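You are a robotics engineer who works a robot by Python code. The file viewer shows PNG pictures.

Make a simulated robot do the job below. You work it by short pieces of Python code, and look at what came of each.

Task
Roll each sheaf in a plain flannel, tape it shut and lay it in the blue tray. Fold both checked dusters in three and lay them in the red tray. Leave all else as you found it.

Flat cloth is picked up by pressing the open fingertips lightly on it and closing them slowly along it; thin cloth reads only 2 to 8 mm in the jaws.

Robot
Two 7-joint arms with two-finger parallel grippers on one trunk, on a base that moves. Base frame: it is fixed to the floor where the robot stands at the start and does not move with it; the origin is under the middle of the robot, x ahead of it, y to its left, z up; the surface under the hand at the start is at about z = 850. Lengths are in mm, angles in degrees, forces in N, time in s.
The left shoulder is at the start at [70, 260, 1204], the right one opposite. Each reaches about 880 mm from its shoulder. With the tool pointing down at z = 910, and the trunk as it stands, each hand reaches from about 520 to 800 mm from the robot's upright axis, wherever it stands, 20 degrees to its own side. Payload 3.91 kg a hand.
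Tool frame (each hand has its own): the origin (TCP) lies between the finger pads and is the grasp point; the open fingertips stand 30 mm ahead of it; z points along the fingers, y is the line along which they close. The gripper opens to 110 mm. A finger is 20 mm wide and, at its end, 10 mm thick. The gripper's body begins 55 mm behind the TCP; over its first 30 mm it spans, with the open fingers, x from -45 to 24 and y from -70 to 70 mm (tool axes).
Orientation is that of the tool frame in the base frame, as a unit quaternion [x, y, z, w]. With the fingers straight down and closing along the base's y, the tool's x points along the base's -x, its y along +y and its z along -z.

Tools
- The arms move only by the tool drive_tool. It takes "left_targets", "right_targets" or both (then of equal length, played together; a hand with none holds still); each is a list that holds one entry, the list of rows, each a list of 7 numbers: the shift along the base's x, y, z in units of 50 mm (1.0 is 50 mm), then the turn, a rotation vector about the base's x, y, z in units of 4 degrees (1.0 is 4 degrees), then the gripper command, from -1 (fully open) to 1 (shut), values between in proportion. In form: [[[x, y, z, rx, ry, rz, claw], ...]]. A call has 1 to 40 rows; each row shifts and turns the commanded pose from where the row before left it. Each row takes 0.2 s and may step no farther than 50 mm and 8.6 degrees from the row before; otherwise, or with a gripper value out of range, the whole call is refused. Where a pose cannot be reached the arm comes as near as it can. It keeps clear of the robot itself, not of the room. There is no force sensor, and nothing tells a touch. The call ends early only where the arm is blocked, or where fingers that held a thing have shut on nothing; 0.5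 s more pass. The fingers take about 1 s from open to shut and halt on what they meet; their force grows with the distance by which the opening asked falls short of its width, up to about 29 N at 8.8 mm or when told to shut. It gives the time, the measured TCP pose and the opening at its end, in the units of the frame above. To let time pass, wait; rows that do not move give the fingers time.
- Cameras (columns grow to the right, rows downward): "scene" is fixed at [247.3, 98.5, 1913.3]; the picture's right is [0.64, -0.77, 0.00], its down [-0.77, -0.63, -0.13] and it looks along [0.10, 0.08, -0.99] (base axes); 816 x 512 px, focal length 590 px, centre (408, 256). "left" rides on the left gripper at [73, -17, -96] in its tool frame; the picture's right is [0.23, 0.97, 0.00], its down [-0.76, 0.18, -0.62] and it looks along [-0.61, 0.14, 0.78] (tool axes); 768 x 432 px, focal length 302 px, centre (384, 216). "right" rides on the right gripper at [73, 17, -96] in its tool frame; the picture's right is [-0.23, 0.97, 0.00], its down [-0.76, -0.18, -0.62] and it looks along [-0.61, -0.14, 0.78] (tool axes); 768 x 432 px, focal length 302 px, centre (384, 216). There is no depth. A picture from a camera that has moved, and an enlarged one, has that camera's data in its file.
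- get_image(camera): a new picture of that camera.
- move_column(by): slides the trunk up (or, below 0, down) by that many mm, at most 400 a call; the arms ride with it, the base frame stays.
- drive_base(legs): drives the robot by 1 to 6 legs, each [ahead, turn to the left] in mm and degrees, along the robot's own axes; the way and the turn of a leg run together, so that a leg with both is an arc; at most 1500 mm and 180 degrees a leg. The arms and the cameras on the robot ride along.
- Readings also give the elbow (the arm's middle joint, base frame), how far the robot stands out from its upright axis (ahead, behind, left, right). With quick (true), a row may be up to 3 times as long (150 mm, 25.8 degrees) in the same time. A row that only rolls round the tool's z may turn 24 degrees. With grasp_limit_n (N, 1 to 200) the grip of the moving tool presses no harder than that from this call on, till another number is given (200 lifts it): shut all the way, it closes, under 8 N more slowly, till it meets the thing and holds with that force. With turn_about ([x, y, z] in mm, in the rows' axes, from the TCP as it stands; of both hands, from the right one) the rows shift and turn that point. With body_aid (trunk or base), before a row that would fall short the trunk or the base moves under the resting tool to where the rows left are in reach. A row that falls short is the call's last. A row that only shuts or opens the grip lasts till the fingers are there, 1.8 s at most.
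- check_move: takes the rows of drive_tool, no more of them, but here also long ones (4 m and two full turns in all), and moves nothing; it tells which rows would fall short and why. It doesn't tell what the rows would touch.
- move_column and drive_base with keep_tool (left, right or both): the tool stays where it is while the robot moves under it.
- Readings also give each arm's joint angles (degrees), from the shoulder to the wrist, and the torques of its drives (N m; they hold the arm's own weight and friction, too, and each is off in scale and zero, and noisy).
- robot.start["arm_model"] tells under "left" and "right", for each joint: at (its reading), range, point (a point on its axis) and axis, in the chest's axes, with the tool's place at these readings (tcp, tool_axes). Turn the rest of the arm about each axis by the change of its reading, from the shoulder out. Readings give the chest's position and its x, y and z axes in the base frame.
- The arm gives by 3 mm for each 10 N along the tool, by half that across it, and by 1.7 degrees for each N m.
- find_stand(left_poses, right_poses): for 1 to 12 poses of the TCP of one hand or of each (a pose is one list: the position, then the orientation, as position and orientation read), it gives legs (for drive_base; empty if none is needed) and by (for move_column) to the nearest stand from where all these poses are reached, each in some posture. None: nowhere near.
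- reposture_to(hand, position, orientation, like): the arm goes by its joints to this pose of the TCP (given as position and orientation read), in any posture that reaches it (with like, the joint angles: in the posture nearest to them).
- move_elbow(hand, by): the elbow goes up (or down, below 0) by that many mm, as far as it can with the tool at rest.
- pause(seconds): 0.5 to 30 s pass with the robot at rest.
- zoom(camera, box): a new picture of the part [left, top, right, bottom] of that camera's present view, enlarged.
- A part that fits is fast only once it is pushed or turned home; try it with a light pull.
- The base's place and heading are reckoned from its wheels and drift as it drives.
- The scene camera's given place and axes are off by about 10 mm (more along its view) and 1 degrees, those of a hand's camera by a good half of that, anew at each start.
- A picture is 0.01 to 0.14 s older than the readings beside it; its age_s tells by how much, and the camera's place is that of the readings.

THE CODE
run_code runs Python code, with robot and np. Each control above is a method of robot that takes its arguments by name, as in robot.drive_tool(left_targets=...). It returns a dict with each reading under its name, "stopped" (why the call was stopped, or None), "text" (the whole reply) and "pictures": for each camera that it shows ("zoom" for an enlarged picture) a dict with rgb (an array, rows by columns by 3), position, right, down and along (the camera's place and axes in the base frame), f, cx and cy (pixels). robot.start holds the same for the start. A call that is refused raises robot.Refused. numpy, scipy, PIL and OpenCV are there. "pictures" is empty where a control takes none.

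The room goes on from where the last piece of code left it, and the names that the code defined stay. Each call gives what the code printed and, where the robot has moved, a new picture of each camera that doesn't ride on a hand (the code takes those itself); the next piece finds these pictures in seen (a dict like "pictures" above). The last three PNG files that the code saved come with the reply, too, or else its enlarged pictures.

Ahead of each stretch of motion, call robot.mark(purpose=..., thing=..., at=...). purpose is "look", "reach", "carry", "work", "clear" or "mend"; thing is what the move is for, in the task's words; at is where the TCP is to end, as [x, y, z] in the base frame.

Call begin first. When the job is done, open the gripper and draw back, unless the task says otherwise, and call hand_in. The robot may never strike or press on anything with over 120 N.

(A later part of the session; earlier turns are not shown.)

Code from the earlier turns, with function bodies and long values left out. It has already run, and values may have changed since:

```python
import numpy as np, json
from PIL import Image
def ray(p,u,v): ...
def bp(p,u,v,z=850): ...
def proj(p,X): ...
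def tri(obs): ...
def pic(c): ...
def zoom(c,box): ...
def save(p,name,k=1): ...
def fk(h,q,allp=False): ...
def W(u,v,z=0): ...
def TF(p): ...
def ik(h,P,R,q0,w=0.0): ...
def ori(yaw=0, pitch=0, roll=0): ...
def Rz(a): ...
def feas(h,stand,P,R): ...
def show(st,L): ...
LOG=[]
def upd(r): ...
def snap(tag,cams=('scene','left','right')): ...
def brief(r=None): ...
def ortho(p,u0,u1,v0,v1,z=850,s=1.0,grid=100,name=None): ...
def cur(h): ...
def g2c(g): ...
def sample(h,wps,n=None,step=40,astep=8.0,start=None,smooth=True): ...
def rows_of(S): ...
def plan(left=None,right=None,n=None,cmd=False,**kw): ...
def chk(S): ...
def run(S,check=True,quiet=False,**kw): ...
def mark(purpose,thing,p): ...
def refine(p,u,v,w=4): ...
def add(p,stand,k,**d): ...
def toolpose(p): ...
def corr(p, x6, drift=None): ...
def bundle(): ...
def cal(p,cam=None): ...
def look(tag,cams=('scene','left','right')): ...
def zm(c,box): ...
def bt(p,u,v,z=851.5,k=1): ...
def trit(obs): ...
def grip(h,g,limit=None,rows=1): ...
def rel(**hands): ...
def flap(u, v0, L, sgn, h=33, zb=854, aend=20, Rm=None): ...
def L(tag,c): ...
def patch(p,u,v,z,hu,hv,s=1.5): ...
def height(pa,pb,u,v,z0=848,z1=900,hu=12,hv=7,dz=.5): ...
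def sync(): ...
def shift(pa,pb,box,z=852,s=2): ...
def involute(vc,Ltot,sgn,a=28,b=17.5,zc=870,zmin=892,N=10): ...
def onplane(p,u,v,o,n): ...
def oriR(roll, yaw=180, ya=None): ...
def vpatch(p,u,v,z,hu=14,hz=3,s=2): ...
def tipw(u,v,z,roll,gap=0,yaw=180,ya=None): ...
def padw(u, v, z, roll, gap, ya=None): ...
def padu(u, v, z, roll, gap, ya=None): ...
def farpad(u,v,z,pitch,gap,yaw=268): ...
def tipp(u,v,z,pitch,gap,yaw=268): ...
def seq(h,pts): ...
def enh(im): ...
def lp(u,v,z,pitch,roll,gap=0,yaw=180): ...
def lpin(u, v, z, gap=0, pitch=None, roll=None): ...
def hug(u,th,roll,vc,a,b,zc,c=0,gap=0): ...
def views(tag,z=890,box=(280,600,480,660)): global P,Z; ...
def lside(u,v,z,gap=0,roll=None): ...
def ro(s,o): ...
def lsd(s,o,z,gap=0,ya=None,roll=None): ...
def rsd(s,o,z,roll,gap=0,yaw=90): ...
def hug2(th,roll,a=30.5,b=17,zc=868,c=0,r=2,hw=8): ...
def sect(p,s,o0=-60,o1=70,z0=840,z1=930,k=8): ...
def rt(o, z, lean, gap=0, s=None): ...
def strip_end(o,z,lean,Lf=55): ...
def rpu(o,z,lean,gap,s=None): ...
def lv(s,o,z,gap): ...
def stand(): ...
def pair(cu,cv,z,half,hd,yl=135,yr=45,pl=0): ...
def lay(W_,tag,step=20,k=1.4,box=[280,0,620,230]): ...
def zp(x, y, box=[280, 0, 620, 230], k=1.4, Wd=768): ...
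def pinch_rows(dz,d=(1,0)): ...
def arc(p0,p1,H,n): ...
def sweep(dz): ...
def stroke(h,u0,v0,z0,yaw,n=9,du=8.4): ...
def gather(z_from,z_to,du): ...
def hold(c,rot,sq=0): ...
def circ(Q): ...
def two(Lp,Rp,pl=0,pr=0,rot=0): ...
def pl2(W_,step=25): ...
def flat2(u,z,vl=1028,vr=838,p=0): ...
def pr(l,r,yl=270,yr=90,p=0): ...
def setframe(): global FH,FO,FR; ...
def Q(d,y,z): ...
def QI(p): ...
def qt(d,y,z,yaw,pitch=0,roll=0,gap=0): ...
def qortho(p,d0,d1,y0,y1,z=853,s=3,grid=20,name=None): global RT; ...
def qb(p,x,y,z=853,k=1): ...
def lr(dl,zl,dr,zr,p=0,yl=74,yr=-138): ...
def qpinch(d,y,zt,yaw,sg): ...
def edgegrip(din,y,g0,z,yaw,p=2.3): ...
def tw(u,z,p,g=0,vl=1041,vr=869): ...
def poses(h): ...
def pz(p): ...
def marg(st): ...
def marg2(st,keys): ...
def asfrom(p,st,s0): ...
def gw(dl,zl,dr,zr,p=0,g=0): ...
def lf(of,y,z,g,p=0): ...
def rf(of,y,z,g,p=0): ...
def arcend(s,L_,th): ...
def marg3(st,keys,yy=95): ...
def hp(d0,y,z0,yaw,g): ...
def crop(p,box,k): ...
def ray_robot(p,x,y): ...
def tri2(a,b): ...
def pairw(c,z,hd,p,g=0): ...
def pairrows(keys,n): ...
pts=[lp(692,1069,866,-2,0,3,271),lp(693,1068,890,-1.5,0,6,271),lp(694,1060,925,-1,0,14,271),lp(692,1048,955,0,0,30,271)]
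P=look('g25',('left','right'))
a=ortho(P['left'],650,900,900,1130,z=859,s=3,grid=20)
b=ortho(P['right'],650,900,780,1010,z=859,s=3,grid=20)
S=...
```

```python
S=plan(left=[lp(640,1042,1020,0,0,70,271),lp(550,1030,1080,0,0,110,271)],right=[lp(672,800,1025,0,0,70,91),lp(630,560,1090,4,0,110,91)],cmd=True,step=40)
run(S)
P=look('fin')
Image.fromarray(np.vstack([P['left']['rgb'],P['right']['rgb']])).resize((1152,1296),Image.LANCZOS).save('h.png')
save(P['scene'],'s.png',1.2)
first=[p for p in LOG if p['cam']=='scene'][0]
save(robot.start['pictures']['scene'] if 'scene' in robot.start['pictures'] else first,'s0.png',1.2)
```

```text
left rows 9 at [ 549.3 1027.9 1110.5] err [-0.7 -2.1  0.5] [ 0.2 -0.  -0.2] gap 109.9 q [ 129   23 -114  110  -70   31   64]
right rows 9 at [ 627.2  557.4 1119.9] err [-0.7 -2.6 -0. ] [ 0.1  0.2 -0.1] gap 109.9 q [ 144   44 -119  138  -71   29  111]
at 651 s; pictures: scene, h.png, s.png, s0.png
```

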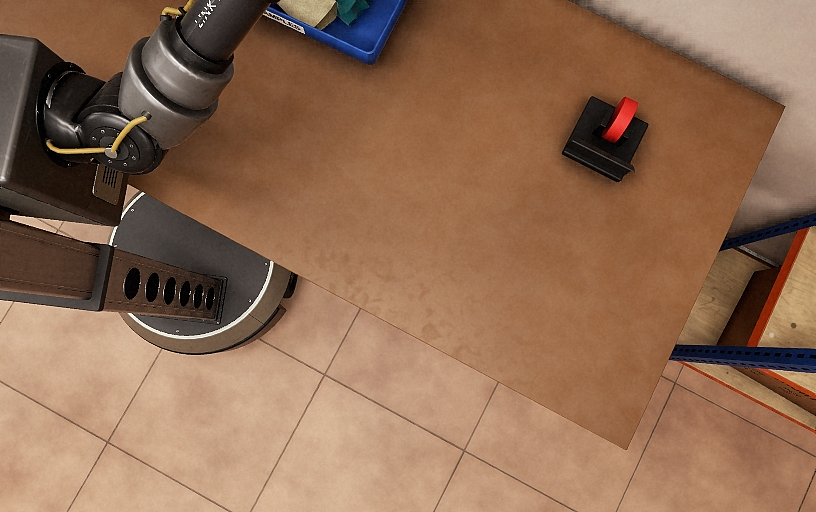

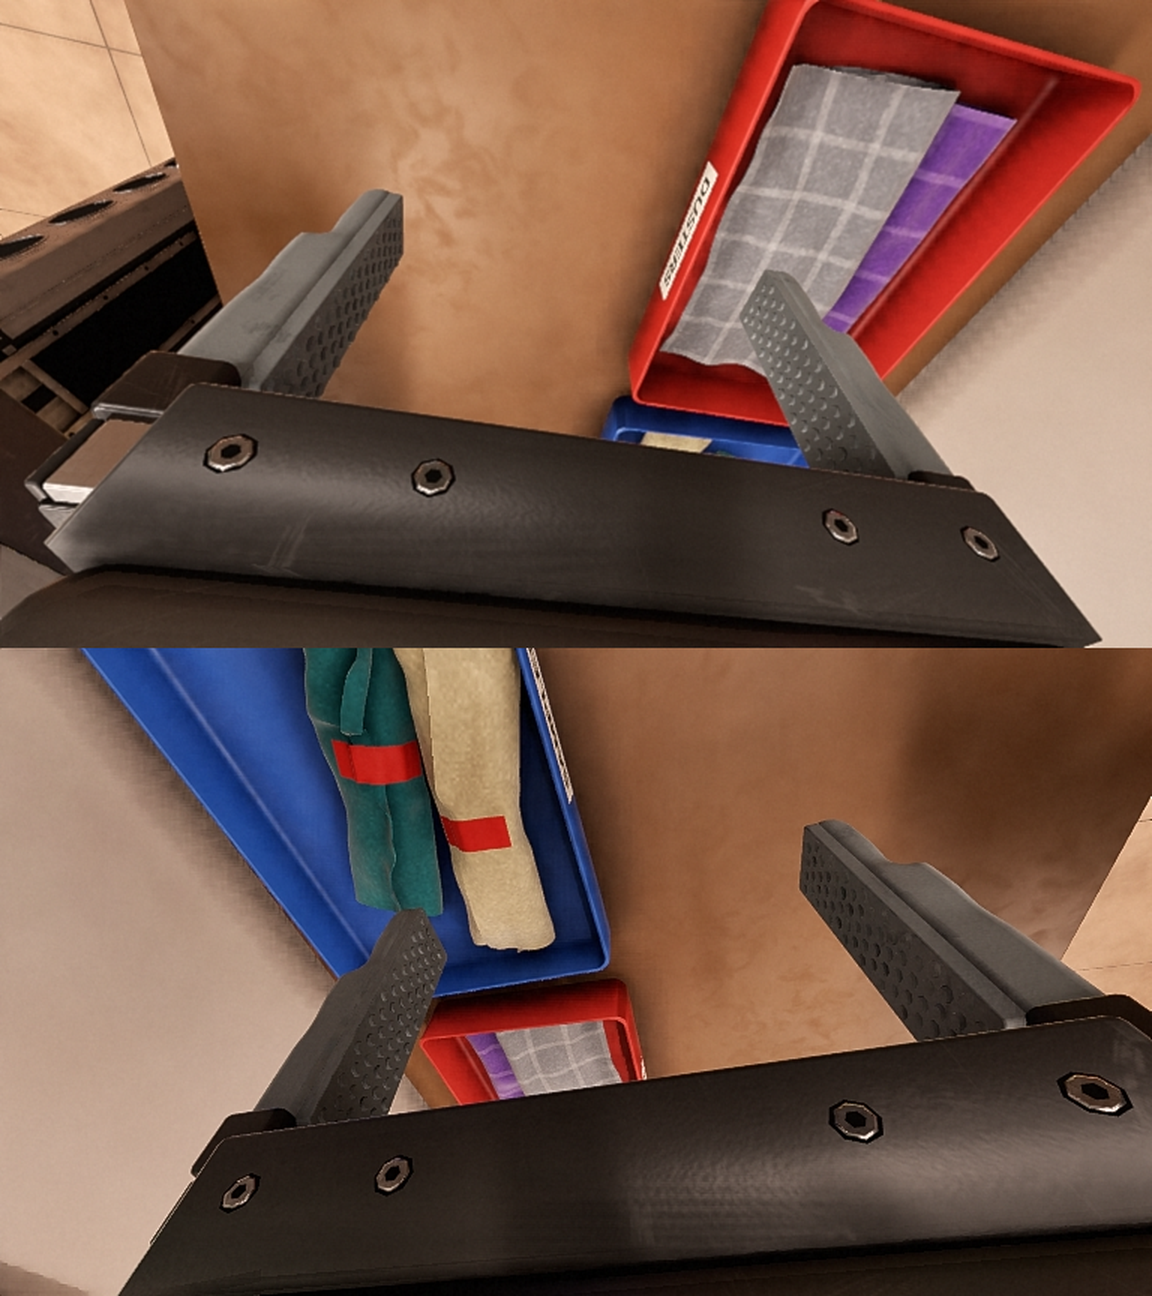

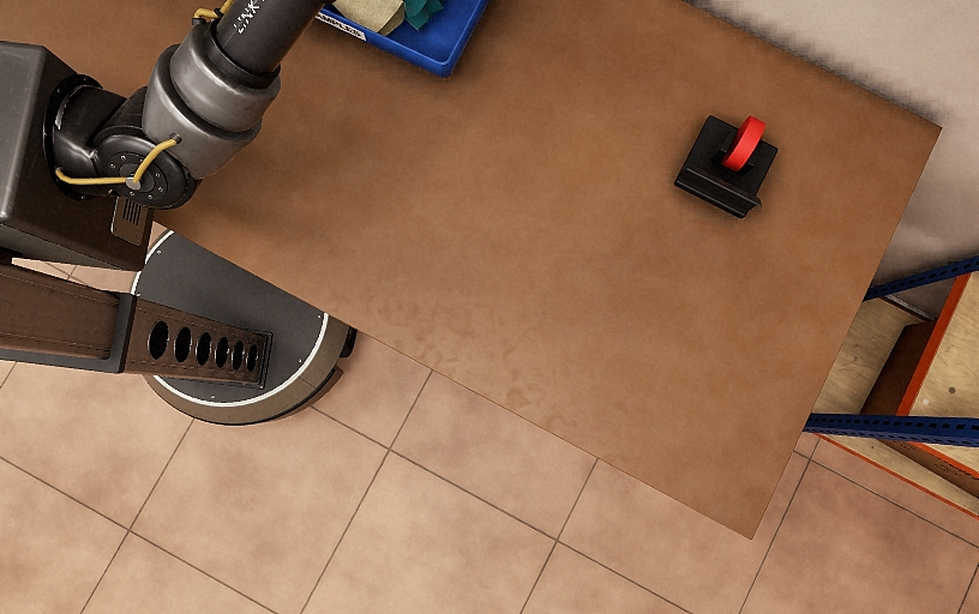

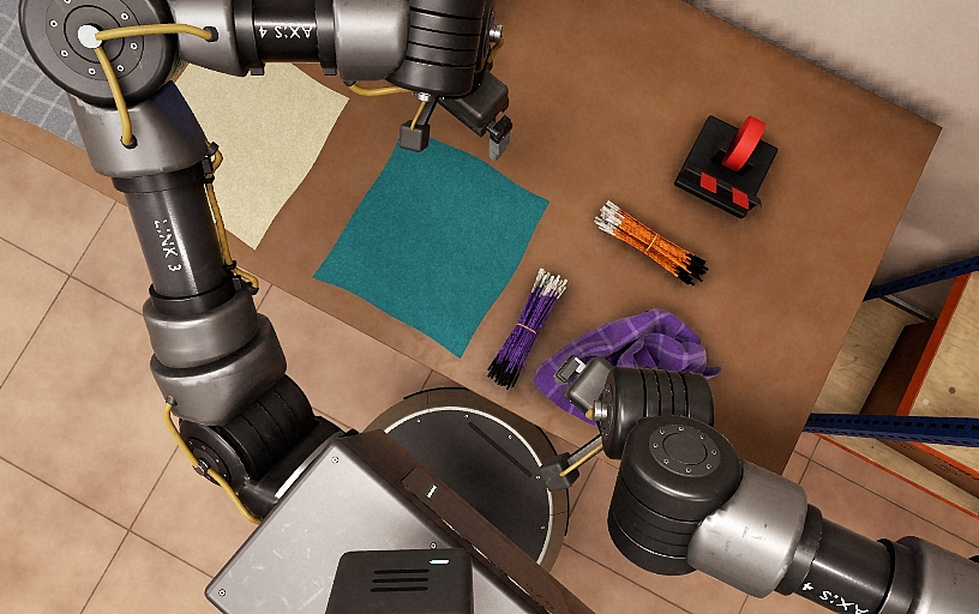

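```python
r=robot.zoom(camera='right',box=[170,0,420,220]);save(r['pictures']['zoom'],'z.png',1.6)
r=robot.zoom(camera='left',box=[400,0,768,300]);save(r['pictures']['zoom'],'z2.png',1.6)
```

```text
at 651 s; pictures: z.png, z2.png
```

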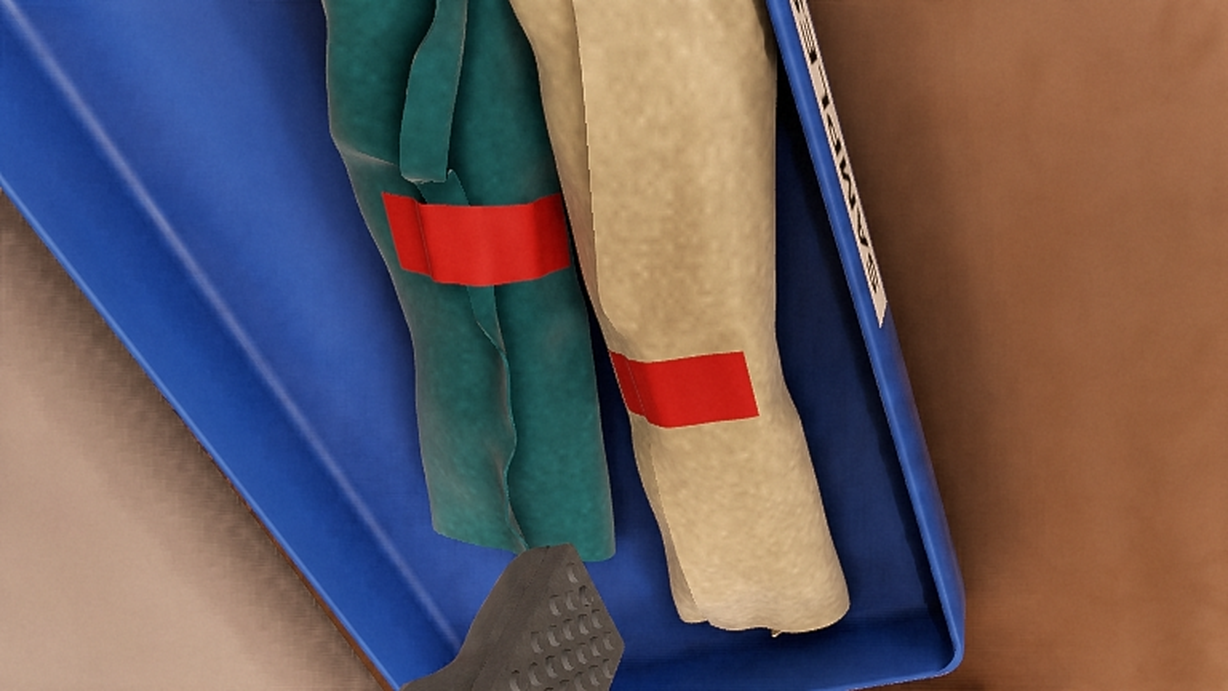

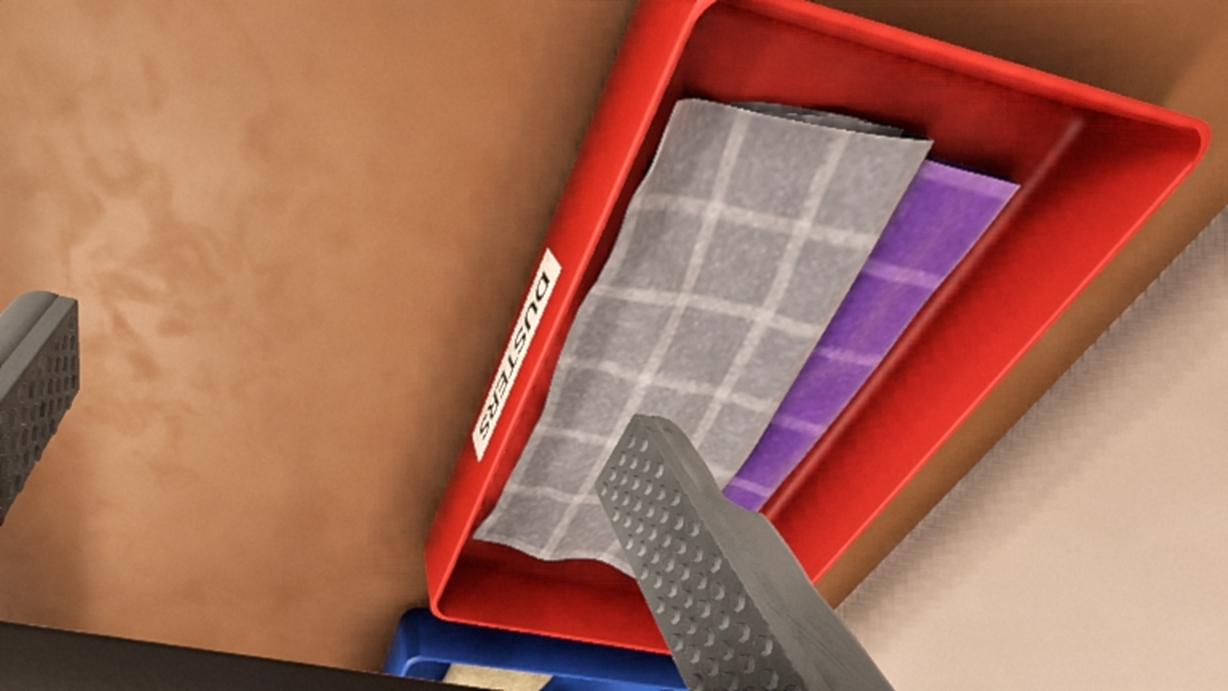

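Request:
hand_in()

```text
Handed in.
```

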